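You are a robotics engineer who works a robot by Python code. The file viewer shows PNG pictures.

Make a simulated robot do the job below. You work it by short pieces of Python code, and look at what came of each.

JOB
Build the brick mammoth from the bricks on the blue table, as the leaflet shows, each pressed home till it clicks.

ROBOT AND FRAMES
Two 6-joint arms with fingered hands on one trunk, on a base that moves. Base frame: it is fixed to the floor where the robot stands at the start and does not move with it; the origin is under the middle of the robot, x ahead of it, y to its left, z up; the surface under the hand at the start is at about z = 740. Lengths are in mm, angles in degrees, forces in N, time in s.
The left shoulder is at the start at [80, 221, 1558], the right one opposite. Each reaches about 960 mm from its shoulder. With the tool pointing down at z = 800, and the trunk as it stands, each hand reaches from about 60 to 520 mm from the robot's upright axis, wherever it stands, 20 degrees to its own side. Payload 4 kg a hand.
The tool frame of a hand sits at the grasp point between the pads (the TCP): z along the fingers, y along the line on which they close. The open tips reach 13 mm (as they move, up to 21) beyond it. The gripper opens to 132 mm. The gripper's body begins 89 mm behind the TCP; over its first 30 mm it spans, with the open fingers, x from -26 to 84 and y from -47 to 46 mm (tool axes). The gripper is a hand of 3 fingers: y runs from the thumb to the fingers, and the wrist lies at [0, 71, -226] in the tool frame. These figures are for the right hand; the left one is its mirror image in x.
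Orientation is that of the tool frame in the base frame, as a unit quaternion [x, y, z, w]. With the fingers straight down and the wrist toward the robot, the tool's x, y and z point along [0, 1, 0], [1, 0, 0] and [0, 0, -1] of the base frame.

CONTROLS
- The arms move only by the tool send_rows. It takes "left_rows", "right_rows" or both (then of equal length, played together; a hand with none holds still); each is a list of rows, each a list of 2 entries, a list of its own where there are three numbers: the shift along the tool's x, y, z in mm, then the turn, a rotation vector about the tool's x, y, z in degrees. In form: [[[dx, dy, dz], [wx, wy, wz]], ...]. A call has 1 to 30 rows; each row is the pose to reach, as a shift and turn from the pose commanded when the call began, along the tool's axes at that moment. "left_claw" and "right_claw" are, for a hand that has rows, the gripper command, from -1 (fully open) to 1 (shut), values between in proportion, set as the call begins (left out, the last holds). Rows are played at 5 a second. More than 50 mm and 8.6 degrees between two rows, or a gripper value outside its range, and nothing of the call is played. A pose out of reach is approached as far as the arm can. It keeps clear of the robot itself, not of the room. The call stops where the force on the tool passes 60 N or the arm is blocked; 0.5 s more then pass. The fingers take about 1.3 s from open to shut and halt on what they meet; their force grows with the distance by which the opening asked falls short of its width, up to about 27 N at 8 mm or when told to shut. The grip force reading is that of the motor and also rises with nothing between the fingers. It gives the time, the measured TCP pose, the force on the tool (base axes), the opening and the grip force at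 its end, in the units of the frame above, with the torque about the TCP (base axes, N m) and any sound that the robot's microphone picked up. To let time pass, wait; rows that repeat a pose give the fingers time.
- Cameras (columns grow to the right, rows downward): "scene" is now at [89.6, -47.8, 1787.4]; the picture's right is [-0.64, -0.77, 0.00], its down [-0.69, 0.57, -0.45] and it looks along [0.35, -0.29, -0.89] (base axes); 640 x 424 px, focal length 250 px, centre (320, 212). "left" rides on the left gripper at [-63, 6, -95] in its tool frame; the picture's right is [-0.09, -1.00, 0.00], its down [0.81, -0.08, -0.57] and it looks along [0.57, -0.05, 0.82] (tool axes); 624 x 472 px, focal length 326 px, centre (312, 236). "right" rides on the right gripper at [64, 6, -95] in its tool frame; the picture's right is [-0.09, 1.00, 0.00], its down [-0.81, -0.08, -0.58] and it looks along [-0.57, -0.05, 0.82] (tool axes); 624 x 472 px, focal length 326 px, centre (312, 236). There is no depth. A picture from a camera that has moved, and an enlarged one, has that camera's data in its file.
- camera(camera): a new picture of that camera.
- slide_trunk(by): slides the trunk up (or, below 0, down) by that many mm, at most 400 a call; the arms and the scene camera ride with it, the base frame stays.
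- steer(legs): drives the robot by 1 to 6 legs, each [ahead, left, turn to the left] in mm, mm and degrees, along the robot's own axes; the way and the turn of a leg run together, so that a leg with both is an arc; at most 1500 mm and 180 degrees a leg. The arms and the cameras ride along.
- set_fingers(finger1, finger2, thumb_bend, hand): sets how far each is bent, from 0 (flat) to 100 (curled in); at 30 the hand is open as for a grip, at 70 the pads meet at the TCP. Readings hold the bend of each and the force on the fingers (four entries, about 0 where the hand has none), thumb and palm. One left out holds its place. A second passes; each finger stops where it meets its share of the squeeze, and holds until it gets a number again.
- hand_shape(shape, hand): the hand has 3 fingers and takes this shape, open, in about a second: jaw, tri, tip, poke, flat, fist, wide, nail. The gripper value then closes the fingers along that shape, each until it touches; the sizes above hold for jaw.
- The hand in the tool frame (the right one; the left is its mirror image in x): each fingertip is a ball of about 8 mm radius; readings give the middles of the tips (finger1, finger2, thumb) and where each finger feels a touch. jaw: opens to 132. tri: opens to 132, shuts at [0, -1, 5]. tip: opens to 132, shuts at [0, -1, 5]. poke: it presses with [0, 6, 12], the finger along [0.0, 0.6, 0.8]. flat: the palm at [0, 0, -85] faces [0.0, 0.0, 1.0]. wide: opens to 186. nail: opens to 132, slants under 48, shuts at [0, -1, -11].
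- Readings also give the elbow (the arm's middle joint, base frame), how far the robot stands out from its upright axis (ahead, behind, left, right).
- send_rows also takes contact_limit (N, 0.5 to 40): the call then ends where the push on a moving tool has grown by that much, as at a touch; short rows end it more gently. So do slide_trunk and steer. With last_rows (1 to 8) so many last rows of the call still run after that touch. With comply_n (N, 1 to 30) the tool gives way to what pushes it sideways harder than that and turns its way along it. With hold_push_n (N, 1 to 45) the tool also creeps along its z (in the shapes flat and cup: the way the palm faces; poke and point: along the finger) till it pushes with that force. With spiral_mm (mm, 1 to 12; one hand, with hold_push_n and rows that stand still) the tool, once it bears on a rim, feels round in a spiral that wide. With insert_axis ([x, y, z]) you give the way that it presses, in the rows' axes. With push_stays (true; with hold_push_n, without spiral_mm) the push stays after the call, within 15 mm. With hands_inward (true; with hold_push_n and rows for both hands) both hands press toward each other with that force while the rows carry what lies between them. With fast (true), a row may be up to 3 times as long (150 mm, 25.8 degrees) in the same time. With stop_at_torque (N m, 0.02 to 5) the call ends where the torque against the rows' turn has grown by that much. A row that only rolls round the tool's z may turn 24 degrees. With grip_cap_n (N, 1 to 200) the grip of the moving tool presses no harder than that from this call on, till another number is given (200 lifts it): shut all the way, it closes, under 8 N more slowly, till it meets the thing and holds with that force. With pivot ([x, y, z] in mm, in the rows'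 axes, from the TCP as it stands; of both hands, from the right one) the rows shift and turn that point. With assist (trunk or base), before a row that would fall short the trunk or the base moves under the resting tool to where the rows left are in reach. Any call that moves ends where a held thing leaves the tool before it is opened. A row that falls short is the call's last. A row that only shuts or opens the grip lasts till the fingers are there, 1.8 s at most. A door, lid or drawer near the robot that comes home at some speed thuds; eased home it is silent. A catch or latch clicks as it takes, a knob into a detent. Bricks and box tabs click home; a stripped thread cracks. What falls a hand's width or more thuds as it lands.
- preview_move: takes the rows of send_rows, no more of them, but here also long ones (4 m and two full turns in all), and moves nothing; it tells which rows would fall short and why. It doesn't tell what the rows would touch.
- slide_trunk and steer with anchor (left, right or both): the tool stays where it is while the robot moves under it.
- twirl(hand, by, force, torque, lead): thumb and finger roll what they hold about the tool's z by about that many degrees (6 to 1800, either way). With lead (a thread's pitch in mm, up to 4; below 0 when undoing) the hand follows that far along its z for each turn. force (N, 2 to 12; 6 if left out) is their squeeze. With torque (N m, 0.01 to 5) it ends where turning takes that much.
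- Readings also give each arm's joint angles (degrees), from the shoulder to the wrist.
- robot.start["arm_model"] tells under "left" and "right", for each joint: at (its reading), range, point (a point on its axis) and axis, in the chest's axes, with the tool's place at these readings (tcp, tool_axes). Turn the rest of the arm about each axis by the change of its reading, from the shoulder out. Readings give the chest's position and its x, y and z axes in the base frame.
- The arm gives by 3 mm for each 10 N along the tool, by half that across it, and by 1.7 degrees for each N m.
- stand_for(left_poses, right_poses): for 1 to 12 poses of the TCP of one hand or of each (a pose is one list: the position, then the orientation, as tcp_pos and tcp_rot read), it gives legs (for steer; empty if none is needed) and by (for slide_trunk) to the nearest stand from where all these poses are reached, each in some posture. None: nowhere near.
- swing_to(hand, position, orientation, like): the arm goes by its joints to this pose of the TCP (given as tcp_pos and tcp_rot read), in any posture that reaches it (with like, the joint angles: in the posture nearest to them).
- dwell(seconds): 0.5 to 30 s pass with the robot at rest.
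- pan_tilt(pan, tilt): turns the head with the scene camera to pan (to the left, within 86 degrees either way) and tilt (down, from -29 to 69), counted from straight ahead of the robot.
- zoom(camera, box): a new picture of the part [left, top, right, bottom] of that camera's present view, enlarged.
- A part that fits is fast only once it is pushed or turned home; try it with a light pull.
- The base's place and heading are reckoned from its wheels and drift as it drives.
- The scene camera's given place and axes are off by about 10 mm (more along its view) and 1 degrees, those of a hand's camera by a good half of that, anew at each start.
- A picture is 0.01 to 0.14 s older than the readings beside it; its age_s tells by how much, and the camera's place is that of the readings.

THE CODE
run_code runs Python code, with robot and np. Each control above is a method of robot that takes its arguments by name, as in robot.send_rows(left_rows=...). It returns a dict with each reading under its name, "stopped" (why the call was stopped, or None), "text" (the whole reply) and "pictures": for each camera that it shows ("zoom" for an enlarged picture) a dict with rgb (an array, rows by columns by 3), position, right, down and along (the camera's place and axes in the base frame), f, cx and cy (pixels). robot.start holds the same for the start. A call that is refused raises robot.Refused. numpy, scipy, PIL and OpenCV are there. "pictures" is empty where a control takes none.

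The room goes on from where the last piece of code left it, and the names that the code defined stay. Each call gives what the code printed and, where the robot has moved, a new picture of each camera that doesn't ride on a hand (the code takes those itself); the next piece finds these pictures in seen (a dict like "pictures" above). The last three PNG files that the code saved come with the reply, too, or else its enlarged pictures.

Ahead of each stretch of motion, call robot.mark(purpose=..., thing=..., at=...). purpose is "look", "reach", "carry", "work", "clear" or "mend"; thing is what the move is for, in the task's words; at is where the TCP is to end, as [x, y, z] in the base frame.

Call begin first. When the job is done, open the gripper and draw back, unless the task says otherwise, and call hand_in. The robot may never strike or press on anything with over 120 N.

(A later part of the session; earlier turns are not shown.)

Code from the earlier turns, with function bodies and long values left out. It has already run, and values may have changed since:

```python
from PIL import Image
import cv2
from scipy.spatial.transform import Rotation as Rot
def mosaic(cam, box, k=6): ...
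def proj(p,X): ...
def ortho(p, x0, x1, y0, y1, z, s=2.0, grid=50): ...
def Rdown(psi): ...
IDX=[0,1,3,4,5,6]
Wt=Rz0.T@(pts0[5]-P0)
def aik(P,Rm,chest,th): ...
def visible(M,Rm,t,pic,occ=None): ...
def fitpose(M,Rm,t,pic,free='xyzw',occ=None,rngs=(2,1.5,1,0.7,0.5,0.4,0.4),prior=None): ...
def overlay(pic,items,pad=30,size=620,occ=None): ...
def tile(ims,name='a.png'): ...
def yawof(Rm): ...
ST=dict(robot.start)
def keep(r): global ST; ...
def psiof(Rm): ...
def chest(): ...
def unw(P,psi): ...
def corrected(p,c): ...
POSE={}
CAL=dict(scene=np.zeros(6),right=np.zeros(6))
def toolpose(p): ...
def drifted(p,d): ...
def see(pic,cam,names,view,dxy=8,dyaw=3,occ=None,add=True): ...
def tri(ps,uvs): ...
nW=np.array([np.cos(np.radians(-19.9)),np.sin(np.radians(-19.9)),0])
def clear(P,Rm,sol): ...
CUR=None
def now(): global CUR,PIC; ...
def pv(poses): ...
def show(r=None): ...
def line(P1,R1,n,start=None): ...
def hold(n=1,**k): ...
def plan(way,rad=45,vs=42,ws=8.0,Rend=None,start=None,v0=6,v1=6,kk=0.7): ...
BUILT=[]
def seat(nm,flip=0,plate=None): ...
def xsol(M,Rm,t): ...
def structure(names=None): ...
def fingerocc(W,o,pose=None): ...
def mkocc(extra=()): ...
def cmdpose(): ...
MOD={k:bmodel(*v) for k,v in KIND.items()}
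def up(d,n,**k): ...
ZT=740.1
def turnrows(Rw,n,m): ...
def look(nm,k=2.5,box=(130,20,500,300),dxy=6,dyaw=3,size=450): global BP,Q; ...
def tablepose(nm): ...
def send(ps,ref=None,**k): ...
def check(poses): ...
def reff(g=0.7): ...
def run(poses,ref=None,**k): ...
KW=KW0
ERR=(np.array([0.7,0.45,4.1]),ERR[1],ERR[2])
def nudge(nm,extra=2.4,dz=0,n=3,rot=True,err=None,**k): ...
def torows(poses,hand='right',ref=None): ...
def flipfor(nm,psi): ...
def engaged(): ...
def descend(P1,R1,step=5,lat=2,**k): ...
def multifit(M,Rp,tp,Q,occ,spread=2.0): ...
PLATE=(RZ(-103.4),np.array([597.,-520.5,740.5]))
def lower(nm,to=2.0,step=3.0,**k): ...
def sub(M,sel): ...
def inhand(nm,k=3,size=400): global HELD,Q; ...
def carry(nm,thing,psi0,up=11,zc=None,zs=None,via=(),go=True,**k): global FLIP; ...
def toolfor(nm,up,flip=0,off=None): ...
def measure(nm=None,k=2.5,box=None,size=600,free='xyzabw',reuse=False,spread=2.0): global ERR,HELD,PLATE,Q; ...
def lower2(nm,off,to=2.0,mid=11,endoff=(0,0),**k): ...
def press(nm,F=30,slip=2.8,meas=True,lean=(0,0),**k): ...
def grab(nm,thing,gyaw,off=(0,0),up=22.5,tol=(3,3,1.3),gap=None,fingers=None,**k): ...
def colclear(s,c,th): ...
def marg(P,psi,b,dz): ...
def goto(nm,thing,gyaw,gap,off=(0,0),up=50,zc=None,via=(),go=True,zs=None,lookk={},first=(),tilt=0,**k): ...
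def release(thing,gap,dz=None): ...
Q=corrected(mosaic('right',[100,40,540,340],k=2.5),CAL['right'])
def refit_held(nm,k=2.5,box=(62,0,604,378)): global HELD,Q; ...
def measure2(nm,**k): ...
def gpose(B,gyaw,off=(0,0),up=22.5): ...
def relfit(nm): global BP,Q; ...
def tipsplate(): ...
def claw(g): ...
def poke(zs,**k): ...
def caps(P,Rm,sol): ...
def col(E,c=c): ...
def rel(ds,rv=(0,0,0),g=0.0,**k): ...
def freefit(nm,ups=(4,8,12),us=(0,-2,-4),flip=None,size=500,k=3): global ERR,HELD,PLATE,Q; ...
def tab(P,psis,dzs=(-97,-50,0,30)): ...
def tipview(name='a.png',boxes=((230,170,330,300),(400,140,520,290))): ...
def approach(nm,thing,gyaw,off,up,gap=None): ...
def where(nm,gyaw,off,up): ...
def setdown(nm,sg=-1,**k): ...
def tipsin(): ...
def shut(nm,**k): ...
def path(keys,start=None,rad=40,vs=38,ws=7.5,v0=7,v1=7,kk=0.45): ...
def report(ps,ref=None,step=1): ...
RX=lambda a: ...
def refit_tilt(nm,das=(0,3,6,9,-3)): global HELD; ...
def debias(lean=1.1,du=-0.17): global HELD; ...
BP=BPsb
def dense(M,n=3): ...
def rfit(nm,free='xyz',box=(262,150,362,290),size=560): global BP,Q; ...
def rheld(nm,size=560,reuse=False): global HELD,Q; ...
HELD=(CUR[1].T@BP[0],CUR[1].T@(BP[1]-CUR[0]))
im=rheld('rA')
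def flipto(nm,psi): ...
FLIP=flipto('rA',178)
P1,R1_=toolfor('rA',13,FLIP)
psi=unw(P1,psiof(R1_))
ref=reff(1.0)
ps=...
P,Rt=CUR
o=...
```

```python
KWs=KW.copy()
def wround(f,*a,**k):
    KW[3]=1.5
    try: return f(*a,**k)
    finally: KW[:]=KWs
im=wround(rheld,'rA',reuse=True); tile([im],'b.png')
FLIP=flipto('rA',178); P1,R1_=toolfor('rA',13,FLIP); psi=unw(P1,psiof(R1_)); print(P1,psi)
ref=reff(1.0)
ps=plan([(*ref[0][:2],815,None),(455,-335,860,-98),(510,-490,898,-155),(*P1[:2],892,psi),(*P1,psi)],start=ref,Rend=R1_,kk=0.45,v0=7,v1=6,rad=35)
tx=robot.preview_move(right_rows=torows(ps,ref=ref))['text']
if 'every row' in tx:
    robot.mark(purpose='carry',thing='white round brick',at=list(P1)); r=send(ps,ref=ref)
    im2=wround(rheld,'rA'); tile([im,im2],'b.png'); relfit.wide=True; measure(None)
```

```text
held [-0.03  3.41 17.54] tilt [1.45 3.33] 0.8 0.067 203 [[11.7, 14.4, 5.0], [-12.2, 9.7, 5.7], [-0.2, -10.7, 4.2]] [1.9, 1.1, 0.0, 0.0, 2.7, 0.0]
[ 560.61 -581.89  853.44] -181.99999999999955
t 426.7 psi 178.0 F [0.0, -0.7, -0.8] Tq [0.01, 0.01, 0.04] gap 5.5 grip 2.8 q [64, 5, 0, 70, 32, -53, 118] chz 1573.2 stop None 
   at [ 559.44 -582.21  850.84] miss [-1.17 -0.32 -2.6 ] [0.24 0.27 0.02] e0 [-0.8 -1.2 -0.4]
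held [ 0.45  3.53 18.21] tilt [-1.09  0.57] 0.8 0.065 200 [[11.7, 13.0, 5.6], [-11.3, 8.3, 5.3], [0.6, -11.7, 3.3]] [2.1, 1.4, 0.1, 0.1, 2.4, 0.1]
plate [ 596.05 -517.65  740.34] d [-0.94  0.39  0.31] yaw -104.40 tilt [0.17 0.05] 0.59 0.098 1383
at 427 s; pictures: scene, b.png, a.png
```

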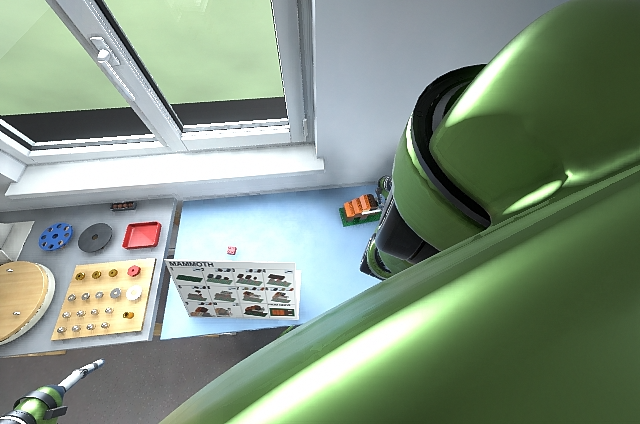

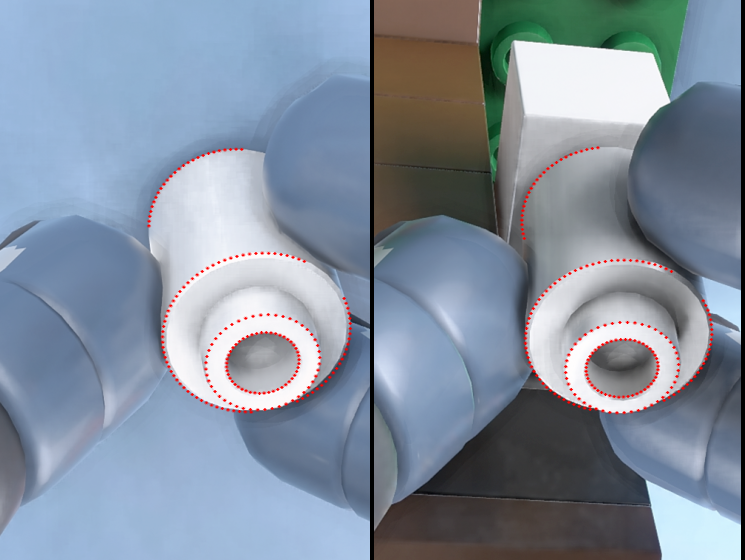

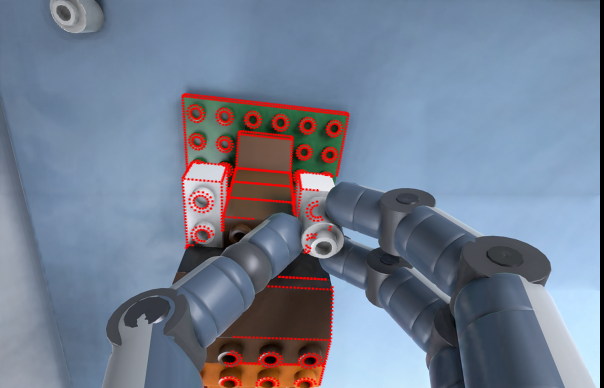

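```python
def rmeasure(nm,refit=True,size=800):
    global PLATE,ERR,Q
    if refit: wround(rheld,nm)
    Qr=Q; P,Rt=CUR; Rm,t=Rt@HELD[0],P+Rt@HELD[1]
    Q2=corrected(mosaic('right',[130,40,500,400],k=3),CAL['right']); M=structure(); occ=mkocc([(MOD[nm],Rm,t)])
    Rp,tp,inf=multifit(M,*PLATE,Q2,occ,2.0); Rp,tp,inf=fitpose(M,Rp,tp,Q2,free='xyzabw',occ=occ,rngs=(.7,.5,.4,.4))
    print('plate',tp.round(2),'d',(tp-PLATE[1]).round(2),'yaw %.2f'%yawof(Rp),'tilt',(Rp[:2,2]*57.3).round(2),inf['inl'],inf['n']); PLATE=(Rp,tp)
    Rs,ts=seat(nm); ERR=(Rp.T@(t-ts),(Rp.T@Rm)[:2,2]*57.3,0); print('>>> round vs seat',ERR[0].round(2),'lean',ERR[1].round(2),'tips',tipsplate())
    g=cv2.resize(Qr['rgb'],None,fx=1.2,fy=1.2,interpolation=cv2.INTER_CUBIC).astype(np.float32); bl=cv2.GaussianBlur(g,(0,0),14); im=np.clip(g+1.5*(g-bl),0,255).astype(np.uint8); im2=im.copy()
    for (m,r_,t_),oc,col_ in [((M,Rp,tp),occ,(255,0,0)),((MOD[nm],Rm,t),mkocc(),(0,160,0))]:
        v=visible(m,r_,t_,Qr,oc)
        for p_ in proj(Qr,m['P'][v]@r_.T+t_)*1.2-.5: cv2.circle(im2,(int(p_[0]*16),int(p_[1]*16)),20,col_,-1,cv2.LINE_AA,4)
    tile([im[:820],im2[:820]])
rmeasure('rA')
```

```text
held [ 0.47  3.53 18.16] tilt [-1.05  0.57] 0.82 0.071 201 [[11.7, 13.0, 5.6], [-11.3, 8.3, 5.3], [0.6, -11.7, 3.3]] [2.1, 1.4, 0.1, 0.1, 2.4, 0.1]
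plate [ 596.03 -517.63  740.2 ] d [-0.03  0.02 -0.14] yaw -104.38 tilt [0.19 0.11] 0.64 1501
>>> round vs seat [ 1.7  -0.07  9.3 ] lean [-2.61  2.48] tips [[86.3, -30.2, 105.8], [62.8, -30.5, 105.4], [70.1, -8.4, 106.4]]
at 427 s; pictures: a.png
```

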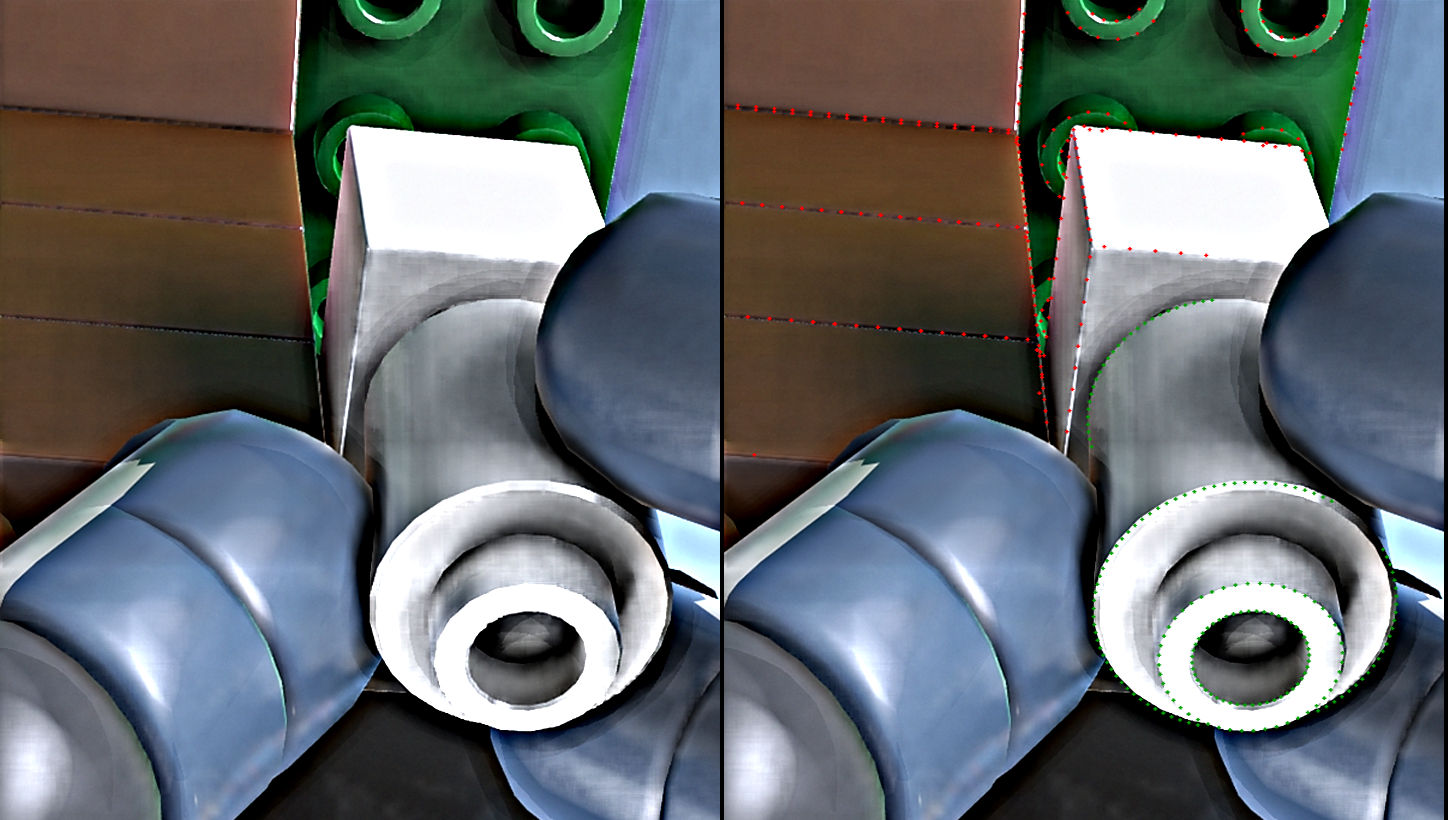

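```python
FLIP=flipto('rA',178)
r=run([toolfor('rA',z,FLIP) for z in (8,6.5,5,3.2)],contact_limit=1.5); rmeasure('rA')
```

```text
t 427.9 psi 178.1 F [-0.3, -0.4, 0.5] Tq [0.0, 0.0, -0.01] gap 5.5 grip 3.1 q [66, 5, 0, 69, 38, -53, 113] chz 1573.2 stop None 
   at [ 560.26 -582.2   845.87] miss [ 1.31 -1.    0.9 ] [-0.04 -0.26  0.18] e0 [ 0.1  0.6 -0.3]
held [ 0.44  3.49 18.2 ] tilt [-1.11  0.79] 0.79 0.067 200 [[11.7, 13.0, 5.6], [-11.3, 8.3, 5.3], [0.6, -11.7, 3.3]] [2.0, 1.4, 0.1, 0.1, 2.5, 0.1]
plate [ 596.58 -518.12  739.68] d [ 0.56 -0.5  -0.53] yaw -104.31 tilt [0.12 0.11] 0.64 1437
>>> round vs seat [0.21 0.98 4.61] lean [ 0.   -0.42] tips [[85.5, -29.7, 100.3], [62.0, -30.1, 101.0], [69.3, -8.0, 102.6]]
at 428 s; pictures: scene, a.png
```

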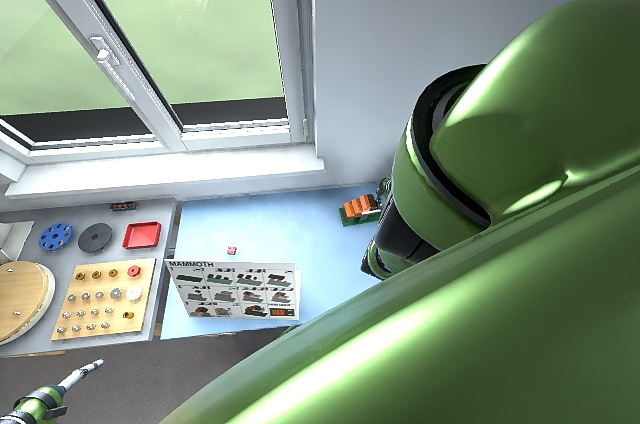

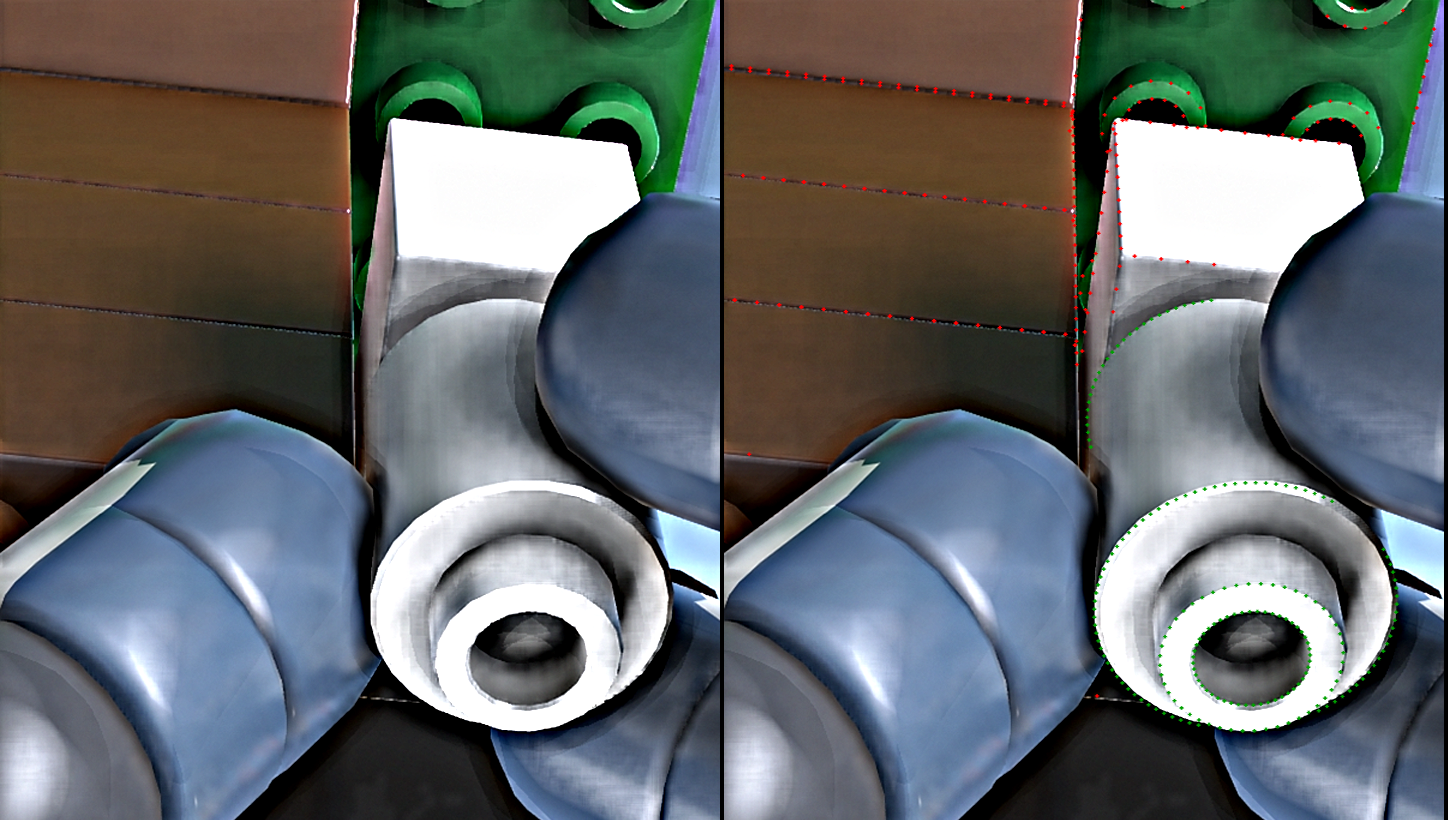

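```python
robot.mark(purpose='work',thing='white round brick',at=list(toolfor('rA',0,FLIP)[0]))
r=rel([(-0.1,-0.8,0),(-0.2,-1.4,-0.2),(-0.2,-1.4,-1.0)],g=0.3); rmeasure('rA')
```

```text
e [0.43 0.83 1.14]
t 428.8 psi 178.1 F [1.1, -0.6, 1.8] Tq [0.0, 0.0, 0.01] gap 5.5 grip 3.1 q [66, 5, 0, 69, 38, -53, 113] chz 1573.2 stop None 
held [ 0.33  3.36 17.97] tilt [-0.32  1.38] 0.8 0.071 200 [[11.7, 13.0, 5.6], [-11.3, 8.3, 5.3], [0.6, -11.7, 3.3]] [2.1, 1.6, 0.0, 0.0, 2.8, 0.1]
plate [ 596.61 -517.92  741.22] d [0.02 0.2  1.54] yaw -104.40 tilt [0.1  0.07] 0.63 1428
>>> round vs seat [ 0.38 -1.23  3.51] lean [ 0.92 -0.85] tips [[85.8, -32.1, 98.9], [62.3, -32.4, 99.6], [69.6, -10.3, 101.3]]
at 429 s; pictures: scene, a.png
```

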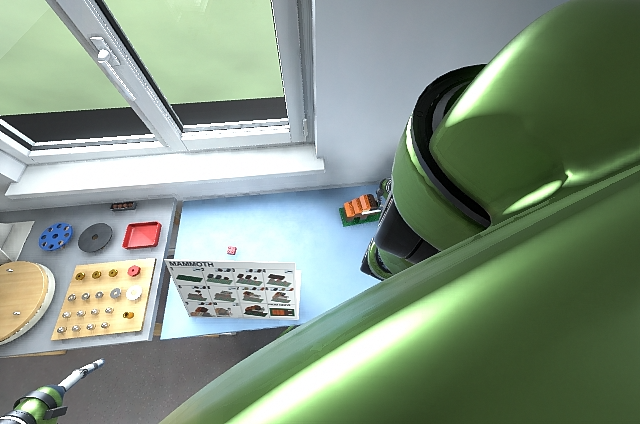

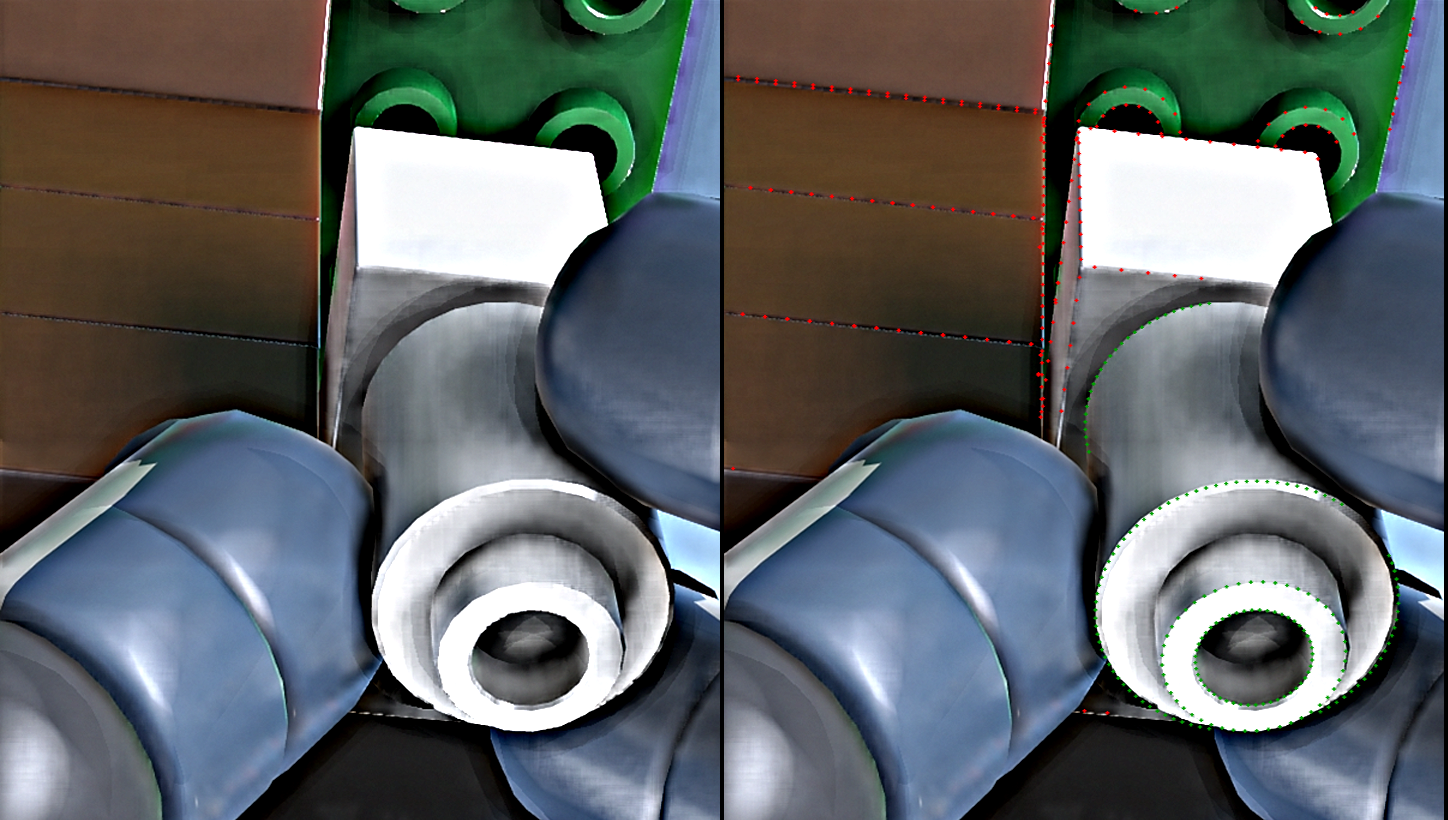

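```python
r=rel([(-0.3,0.6,0),(-0.6,1.1,0),(-0.75,1.45,-0.2)]); rmeasure('rA')
```

```text
e [ 0.58 -0.54  1.22]
t 429.8 psi 178.1 F [-0.1, -0.2, 0.4] Tq [-0.01, -0.01, -0.02] gap 5.5 grip 3.5 q [66, 5, 0, 68, 38, -53, 113] chz 1573.2 stop None 
held [ 0.41  3.49 17.92] tilt [-0.66  1.06] 0.78 0.063 201 [[11.7, 13.0, 5.6], [-11.3, 8.3, 5.3], [0.6, -11.7, 3.3]] [2.2, 1.6, 0.0, 0.1, 2.7, 0.0]
plate [ 597.08 -516.6   738.88] d [ 0.47  1.32 -2.34] yaw -104.34 tilt [0.26 0.04] 0.64 1423
>>> round vs seat [-0.36 -0.08  2.9 ] lean [ 0.55 -0.57] tips [[84.9, -30.8, 98.3], [61.5, -31.2, 99.0], [68.8, -9.1, 100.6]]
at 430 s; pictures: scene, a.png
```

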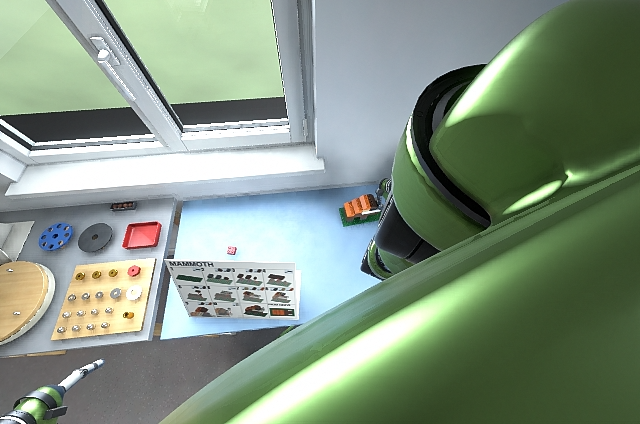

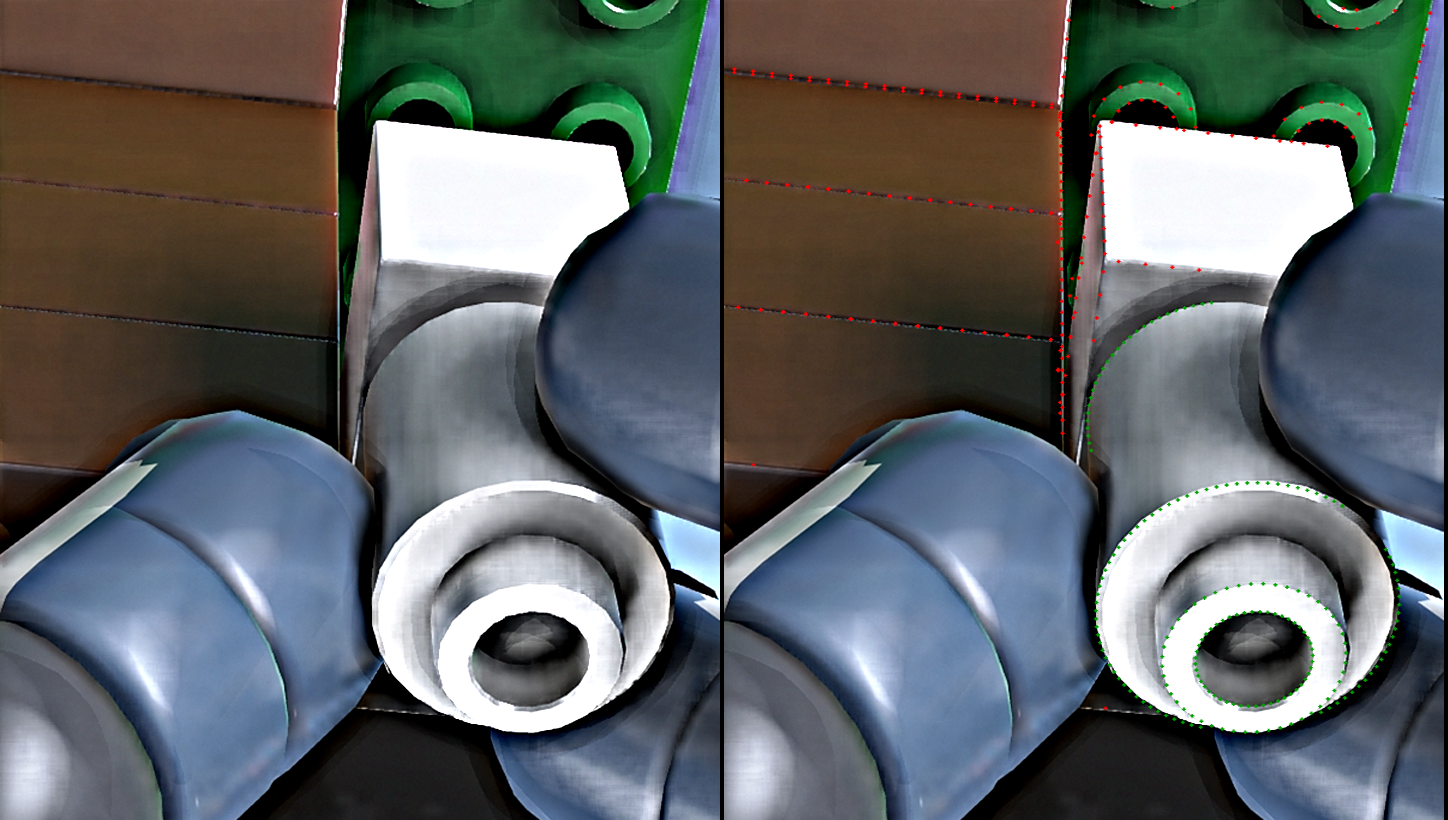

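```python
r=poke([1.5,3,4.5,6,7.5,7.5,6,4.6],right_claw=1,grip_cap_n=7); rmeasure('rA')
```

```text
t 431.7 psi 177.9 F [0.3, 0.2, 2.5] Tq [-0.04, 0.01, 0.03] gap 5.6 grip 6.6 q [66, 6, 0, 67, 38, -52, 112] chz 1573.2 stop None ['heard: click']
held [-0.22  3.51 17.32] tilt [1.05 1.75] 0.77 0.082 197 [[12.1, 11.7, 5.4], [-11.3, 8.3, 5.3], [-0.6, -11.4, 4.1]] [4.6, 3.1, 0.0, 0.0, 6.5, 0.0]
plate [ 596.33 -519.06  739.76] d [-0.75 -2.46  0.88] yaw -104.37 tilt [0.21 0.11] 0.63 1397
>>> round vs seat [-0.84  0.13 -0.75] lean [ 2.33 -0.93] tips [[85.1, -29.1, 94.2], [61.6, -30.8, 94.7], [67.8, -9.3, 95.6]]
at 432 s; pictures: scene, a.png
```

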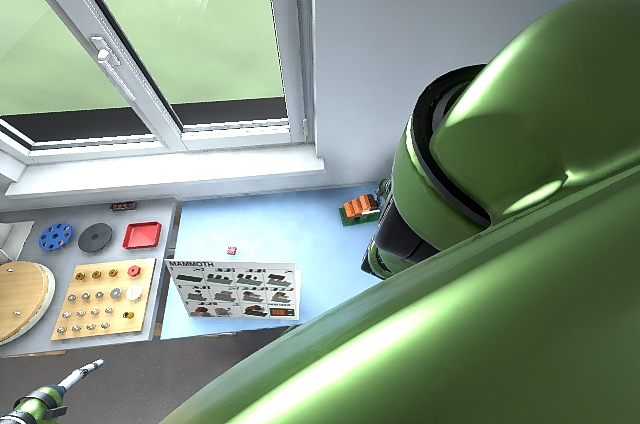

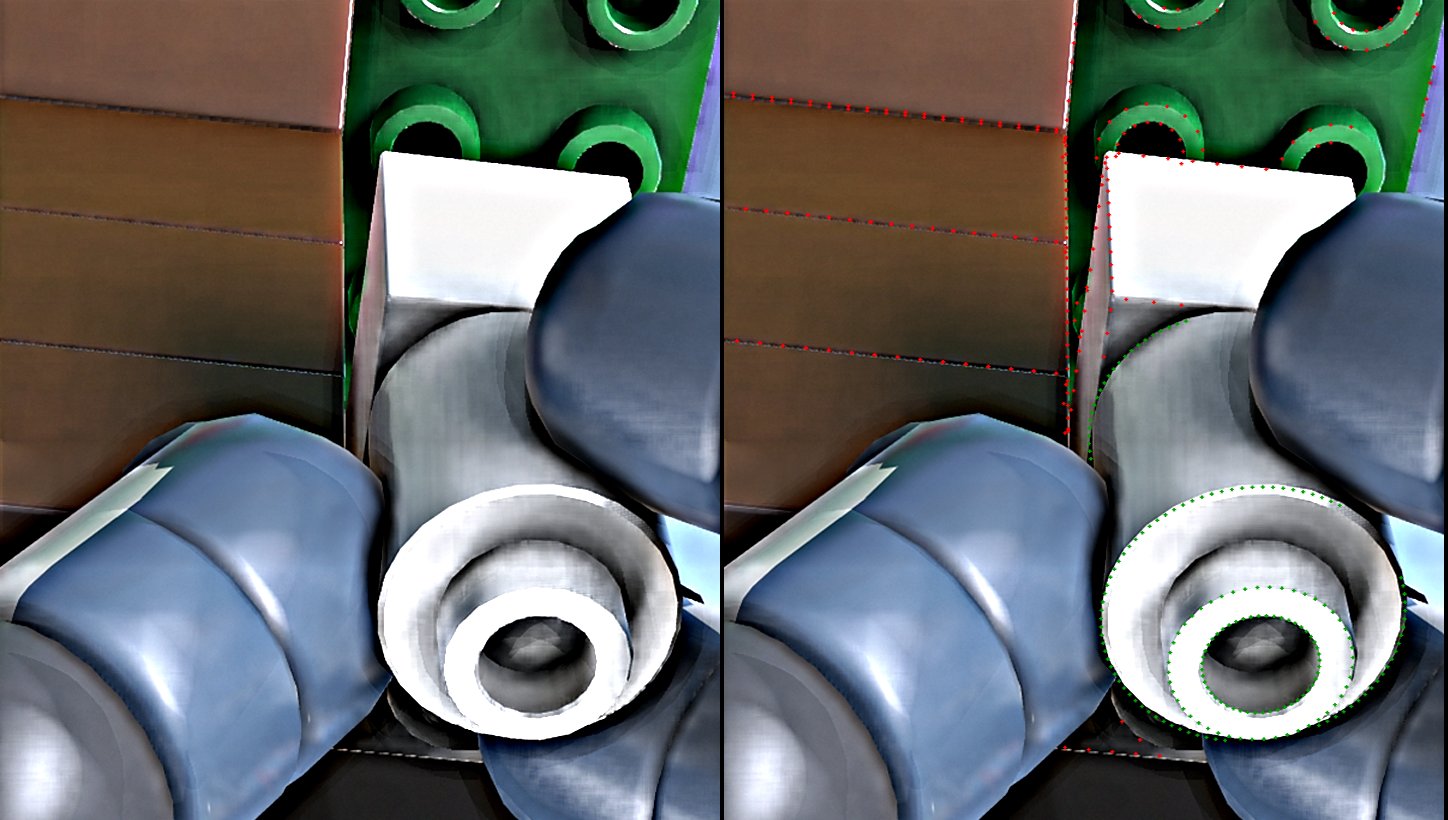

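```python
BUILT.append('rA')
release('white round brick',19)
def toolpt(u,v,x):
    o=np.array([64,6,-95.]); d=np.array([-0.09,1,0])*(u-312)/326+np.array([-0.81,-0.08,-0.58])*(v-236)/326+np.array([-0.57,-0.05,0.82]); return (o+d*(x-64)/d[0]).round(1)
print('gap55',toolpt(95,330,12),toolpt(55,350,12),toolpt(63,372,10),toolpt(68,470,10))
print('gap82',toolpt(80,338,12),toolpt(30,365,12),toolpt(42,390,10),toolpt(45,470,10))
Image.fromarray(PIC['rgb']).save('r.png')
# second round from this picture
BP=tablepose('rB'); Q=corrected(mosaic('right',[40,0,160,70],k=6),CAL['right'])
print(proj(PIC,np.array([[*POSE['rB'][:2],ZT+23.4]])))
tile([Q['rgb']])
```

```text
t 432.9 psi 178.1 F [-0.2, -0.1, 0.4] Tq [0.0, -0.02, 0.0] gap 19.7 grip 0.1 q [66, 6, 0, 67, 39, -52, 112] chz 1573.2 stop None 
   ff [0.0, 0.0, 0.1, 0.0, 0.0, 0.1]
gap55 [ 12.  -45.7 -49.4] [ 12.  -51.6 -54. ] [ 10.  -48.5 -57.8] [ 10.  -36.6 -74.9]
gap82 [ 12.  -47.9 -51.3] [ 12.  -54.6 -57.2] [ 10.  -50.3 -61.4] [ 10.  -40.4 -74.8]
[[ 43.82 -24.49]]
at 433 s; pictures: scene, r.png, a.png
```

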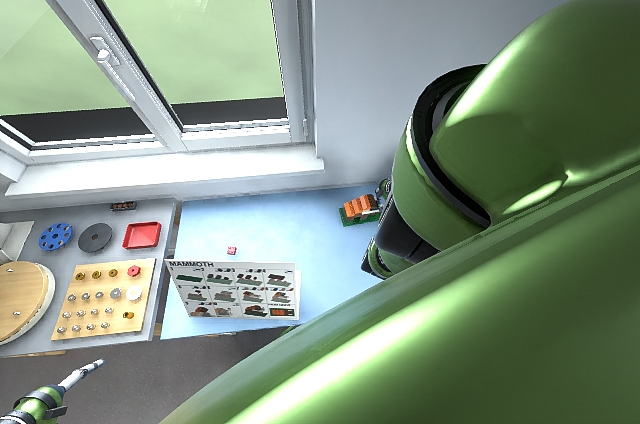

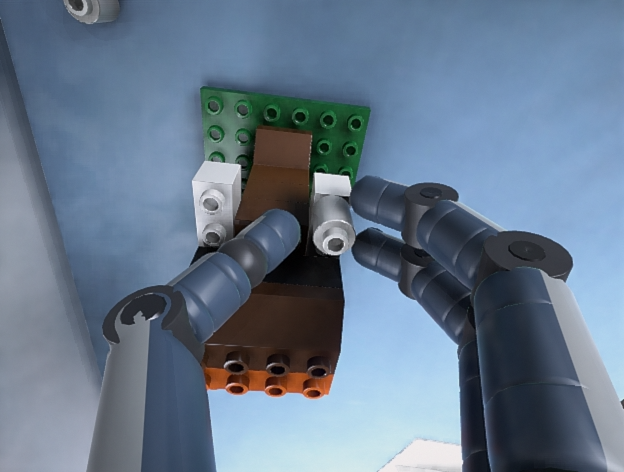

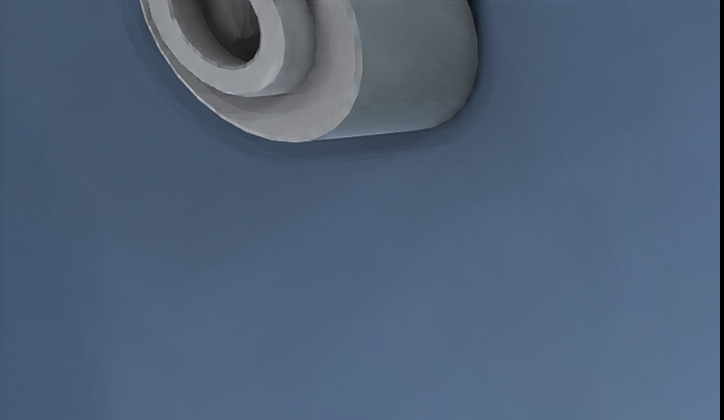

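```python
def back(q,u,v,z):
    d=np.array(q['right'])*(u-q['cx'])/q['f']+np.array(q['down'])*(v-q['cy'])/q['f']+np.array(q['along']); o=np.array(q['position']); return o+d*(z-o[2])/d[2]
p=back(Q,212,0,ZT+23.4); print(p,nW@p)
o=fitpose(MOD['rB'],np.eye(3),np.r_[p[:2],ZT],Q,free='xy',rngs=(3,2,1.5,1,.7,.5)); print(o[1],o[2]['inl'],o[2]['n'],nW@o[1])
im=Q['rgb'].copy()
for p_ in proj(Q,MOD['rB']['P']+o[1]): cv2.circle(im,(int(p_[0]),int(p_[1])),1,(255,0,0),-1)
q=corrected(mosaic('right',[0,0,312,300],k=2),CAL['right'])
tile([im,ortho(q,560,760,-740,-540,ZT,2.5,grid=50)])
```

```text
[ 654.56 -667.08  763.5 ] 842.5397995579377
[ 654.8  -666.13  740.1 ] 0.66 132 842.4390446298434
at 433 s; pictures: a.png
```

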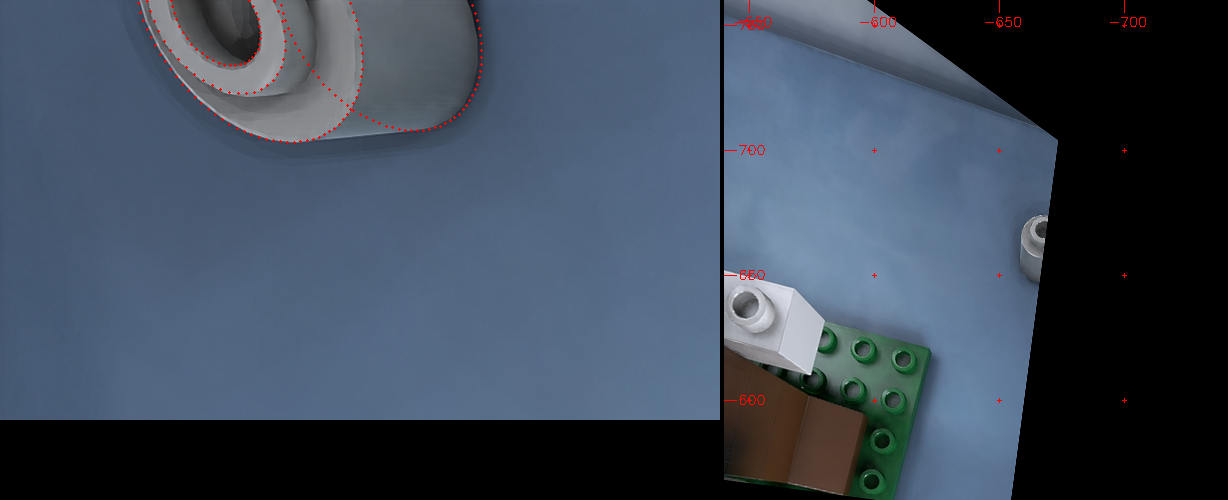

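```python
POSE['rB'][:2]=[654.8,-666.1]
psB=162; RB=Rdown(psB)@RX(8)
def rpose(B,h=13.3):
    """tool pose with the middle of the grip (tool 0,2.8,4.6) at height h on the round's axis"""
    return B[1]+[0,0,h]-RB@np.array([0,2.6,4.6])
Pg=rpose(tablepose('rB')); print(Pg, RB@Wt)
c,th=chest()
for dz in (-70,-85,-100):
    for z in (0,30):
        s=aik(Pg+[0,0,z],RB,c+[0,0,dz],th); print(dz,z,None if s is None else (s[0].round()[IDX],caps(Pg+[0,0,z],RB,s),np.round(clear(Pg+[0,0,z],RB,s))))
ref=reff(1.0); Pa=Pg+[0,0,30+90]
keys=[(ref[0]+[0,0,48],ref[1]),(Pa,RB)]
ps=path(keys,start=ref,rad=30); report(ps,ref=ref)
```

```text
[ 656.64 -666.7   758.32] [-96.36  31.26 213.65]
-70 0 (array([ 63.,  30.,  25.,  65., -24.,  96.]), array([303., 238., 100.,  83.,  91., 102.,  84., 139.]), array([83., -8.]))
-70 30 (array([ 63.,  23.,  43.,  47., -31., 116.]), array([270., 250., 106.,  89.,  92.,  97.,  73., 131.]), array([73., -8.]))
-85 0 (array([ 63.,  26.,  36.,  53., -28., 109.]), array([274., 244., 100.,  83.,  91., 102.,  84., 139.]), array([83., -8.]))
-85 30 (array([ 63.,  21.,  49.,  43., -34., 121.]), array([254., 234., 106.,  89.,  92.,  97.,  73., 131.]), array([73., -8.]))
-100 0 (array([ 63.,  23.,  43.,  47., -31., 116.]), array([255., 235., 100.,  83.,  91., 102.,  84., 139.]), array([83., -8.]))
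-100 30 (array([ 63.,  20.,  54.,  39., -36., 125.]), array([242., 222., 106.,  89.,  92.,  97.,  73., 131.]), array([73., -8.]))
[ 560. -581.  847.] 178 (array([ 65.,   6.,  68.,  38., -52., 114.]), array([103., 110.]), 241)
[ 560. -581.  859.] 178 (array([ 65.,   5.,  71.,  37., -54., 115.]), array([105., 110.]), 236)
[ 563. -584.  876.] 178 (array([ 65.,   5.,  74.,  36., -56., 118.]), array([105., 105.]), 235)
[ 581. -600.  885.] 174 (array([ 65.,   7.,  73.,  36., -54., 121.]), array([93., 83.]), 247)
[ 607. -623.  883.] 170 (array([ 64.,  11.,  66.,  37., -48., 122.]), array([74., 51.]), 273)
[ 628. -641.  881.] 167 (array([ 64.,  15.,  61.,  38., -42., 123.]), array([61., 27.]), 294)
[ 642. -653.  880.] 164 (array([ 63.,  17.,  56.,  40., -39., 123.]), array([55., 10.]), 310)
[ 651. -661.  879.] 163 (array([ 63.,  19.,  53.,  41., -36., 123.]), array([52., -1.]), 321)
[ 657. -667.  878.] 162 (array([ 63.,  20.,  51.,  41., -35., 123.]), array([50., -8.]), 328)
every row is in reach
right fingertips at the last pose, as now bent (base frame): [[637.0, -673.0, 872.0], [644.0, -650.0, 872.0], [674.0, -673.0, 878.0]]
at 433 s; pictures: scene
```

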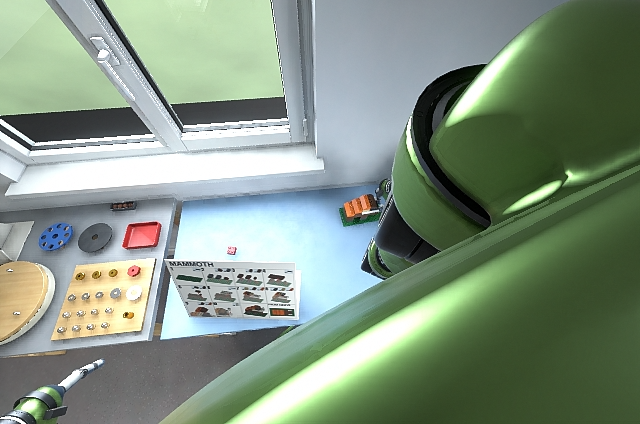

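```python
Pa=Pg+[0,0,30+88]-np.r_[nW[:2]*10,0]
ps=path([(ref[0]+[0,0,48],ref[1]),(Pa,RB)],start=ref,rad=30)
robot.mark(purpose='reach',thing='second white round brick',at=list(Pg)); r=send(ps,ref=ref)
if not r['stopped']:
    keep(robot.slide_trunk(by=-88)); now(); show(); print(CUR[0])
    look('rB',k=6,box=(220,120,350,260),size=400)
    Image.fromarray(PIC['rgb']).save('r.png')
```

```text
t 435.4 psi 162.0 F [-0.9, -0.4, 0.4] Tq [0.0, -0.02, 0.01] gap 19.7 grip 0.0 q [64, 18, 0, 55, 41, -36, 123] chz 1573.2 stop None 
   at [ 646.57 -664.99  876.45] miss [-0.67 -1.7   0.13] [-0.19 -0.13  0.03] e0 [-0.5 -1.6  0.1]
t 437.0 psi 162.0 F [-0.5, -0.2, 0.9] Tq [0.01, -0.02, -0.03] gap 19.7 grip 0.1 q [64, 18, 0, 55, 41, -36, 123] chz 1486.0 stop None 
[ 647.94 -666.64  788.86]
rB [ 657.36 -665.65  737.89] yaw 0.00 d [2.6 0.4] 0.51 0.052 245
at 437 s; pictures: scene, a.png, r.png
```

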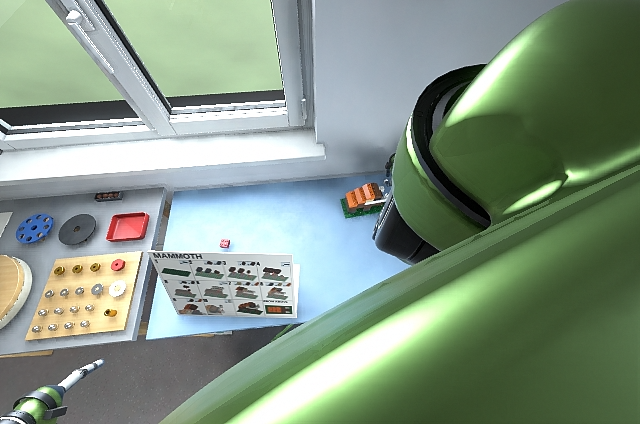

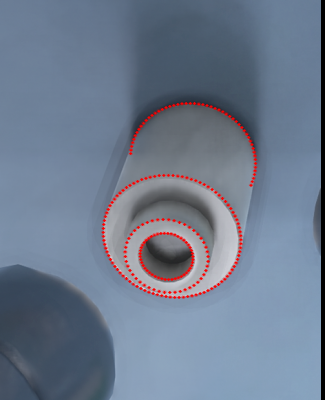

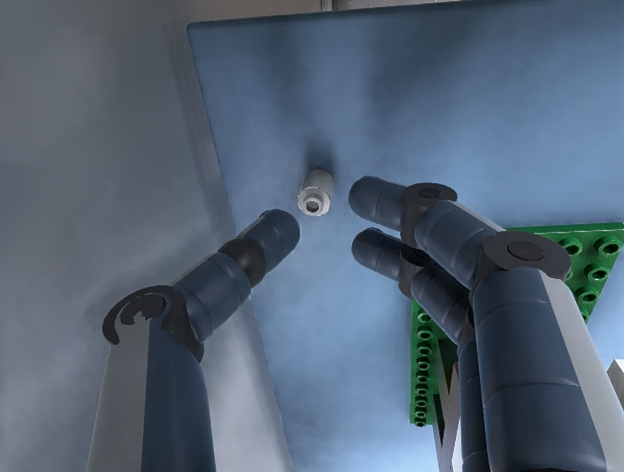

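```python
def rpose(B,h=14.0): return B[1]+[0,0,h]-RB@np.array([-0.8,2.4,4.6])
def rwhere(nm):
    rfit(nm); m=CUR[1].T@(BP[1]+[0,0,14.0]-CUR[0]); print('   grip point in tool',m.round(2),'want [-0.8 2.4 4.6]'); return m
r=descend(rpose(BP),RB,contact_limit=3,right_claw=claw(31)); m=rwhere('rB')
```

```text
t 439.3 psi 162.1 F [0.0, -0.1, 0.5] Tq [0.01, 0.0, -0.03] gap 31.2 grip 0.1 q [63, 24, 0, 40, 50, -30, 113] chz 1485.9 stop None 
   at [ 657.85 -666.26  757.23] miss [-0.92  0.69  0.45] [ 0.09  0.46 -0.01] e0 [ 1.1 -1.8  0.3]
round in tool [-1.88  4.04 17.67] axis [ 0.1 -7.5] 0.53 231 tips [[11.7, 23.3, 4.4], [-11.7, 24.2, 5.0], [-0.6, -23.8, 3.8]] z 739.18
   grip point in tool [-1.86  2.2   3.79] want [-0.8 2.4 4.6]
at 439 s; pictures: scene, a.png
```

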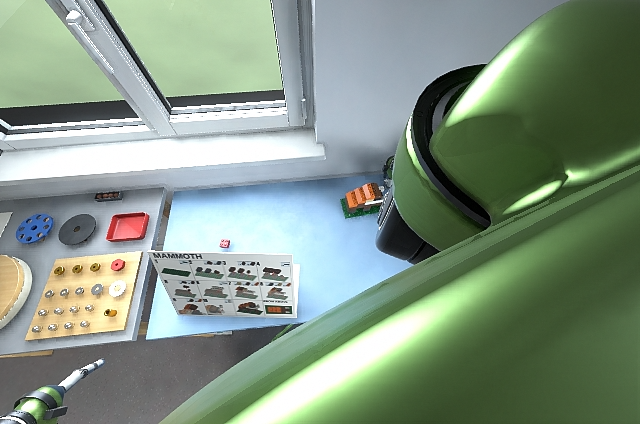

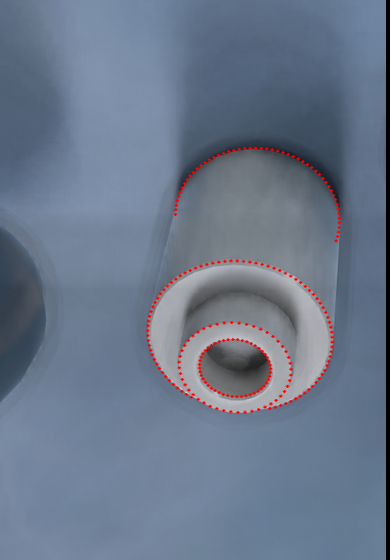

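```python
hold(right_claw=1,grip_cap_n=4)
HELD=(CUR[1].T@BP[0],CUR[1].T@(BP[1]-CUR[0])); im=wround(rheld,'rB'); tile([im])
```

```text
t 441.0 psi 162.1 F [-0.1, 0.8, -0.3] Tq [0.0, 0.0, -0.03] gap 7.3 grip 4.1 q [63, 24, 0, 40, 50, -30, 113] chz 1485.9 stop None 
   at [ 657.85 -666.36  757.33] tips [[12.0, 11.3, 4.5], [-11.5, 14.0, 5.3], [0.2, -10.4, 4.3]] ff [1.8, 2.3, 0.0, 0.1, 3.6, 0.0] [[6.4, 8.5, 5.2], [-7.0, 10.0, 5.3], [-0.8, -4.2, 2.9]]
held [-5.04  5.3  20.93] tilt [  1.47 -10.18] 0.37 0.09 175 [[12.0, 11.3, 4.5], [-11.5, 14.0, 5.3], [0.2, -10.4, 4.3]] [1.8, 2.3, 0.0, 0.1, 3.6, 0.0]
at 441 s; pictures: scene, a.png
```

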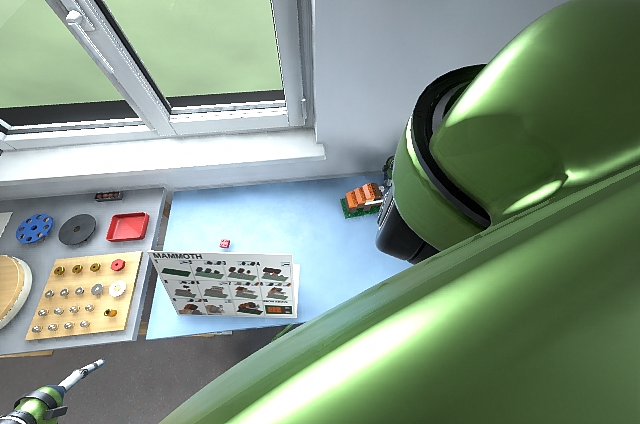

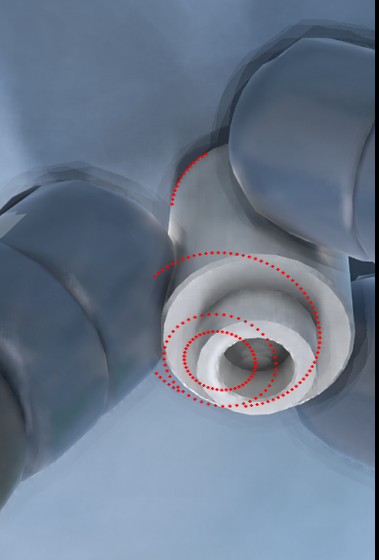

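```python
Rh0=np.diag([1.,-1,-1]); best=None; H0=None
for ty in (-2,1):
  for y0 in (3.6,4.4):
    HELD=(Rot.from_rotvec(np.radians([ty,0,0])).as_matrix()@Rh0,np.array([-1.6,y0,17.7])); im=wround(rheld,'rB',reuse=True)
tile([im])
```

```text
held [-0.32  4.36 15.56] tilt [-2.01 -1.02] 0.58 0.068 188 [[12.0, 11.3, 4.5], [-11.5, 14.0, 5.3], [0.2, -10.4, 4.3]] [1.8, 2.3, 0.0, 0.1, 3.6, 0.0]
held [-2.22  5.49 16.64] tilt [ 0.57 -3.7 ] 0.77 0.064 193 [[12.0, 11.3, 4.5], [-11.5, 14.0, 5.3], [0.2, -10.4, 4.3]] [1.8, 2.3, 0.0, 0.1, 3.6, 0.0]
held [-2.16  5.5  16.55] tilt [ 0.6  -3.72] 0.79 0.062 193 [[12.0, 11.3, 4.5], [-11.5, 14.0, 5.3], [0.2, -10.4, 4.3]] [1.8, 2.3, 0.0, 0.1, 3.6, 0.0]
held [-2.25  5.48 16.68] tilt [ 0.59 -3.69] 0.8 0.061 193 [[12.0, 11.3, 4.5], [-11.5, 14.0, 5.3], [0.2, -10.4, 4.3]] [1.8, 2.3, 0.0, 0.1, 3.6, 0.0]
at 441 s; pictures: a.png
```

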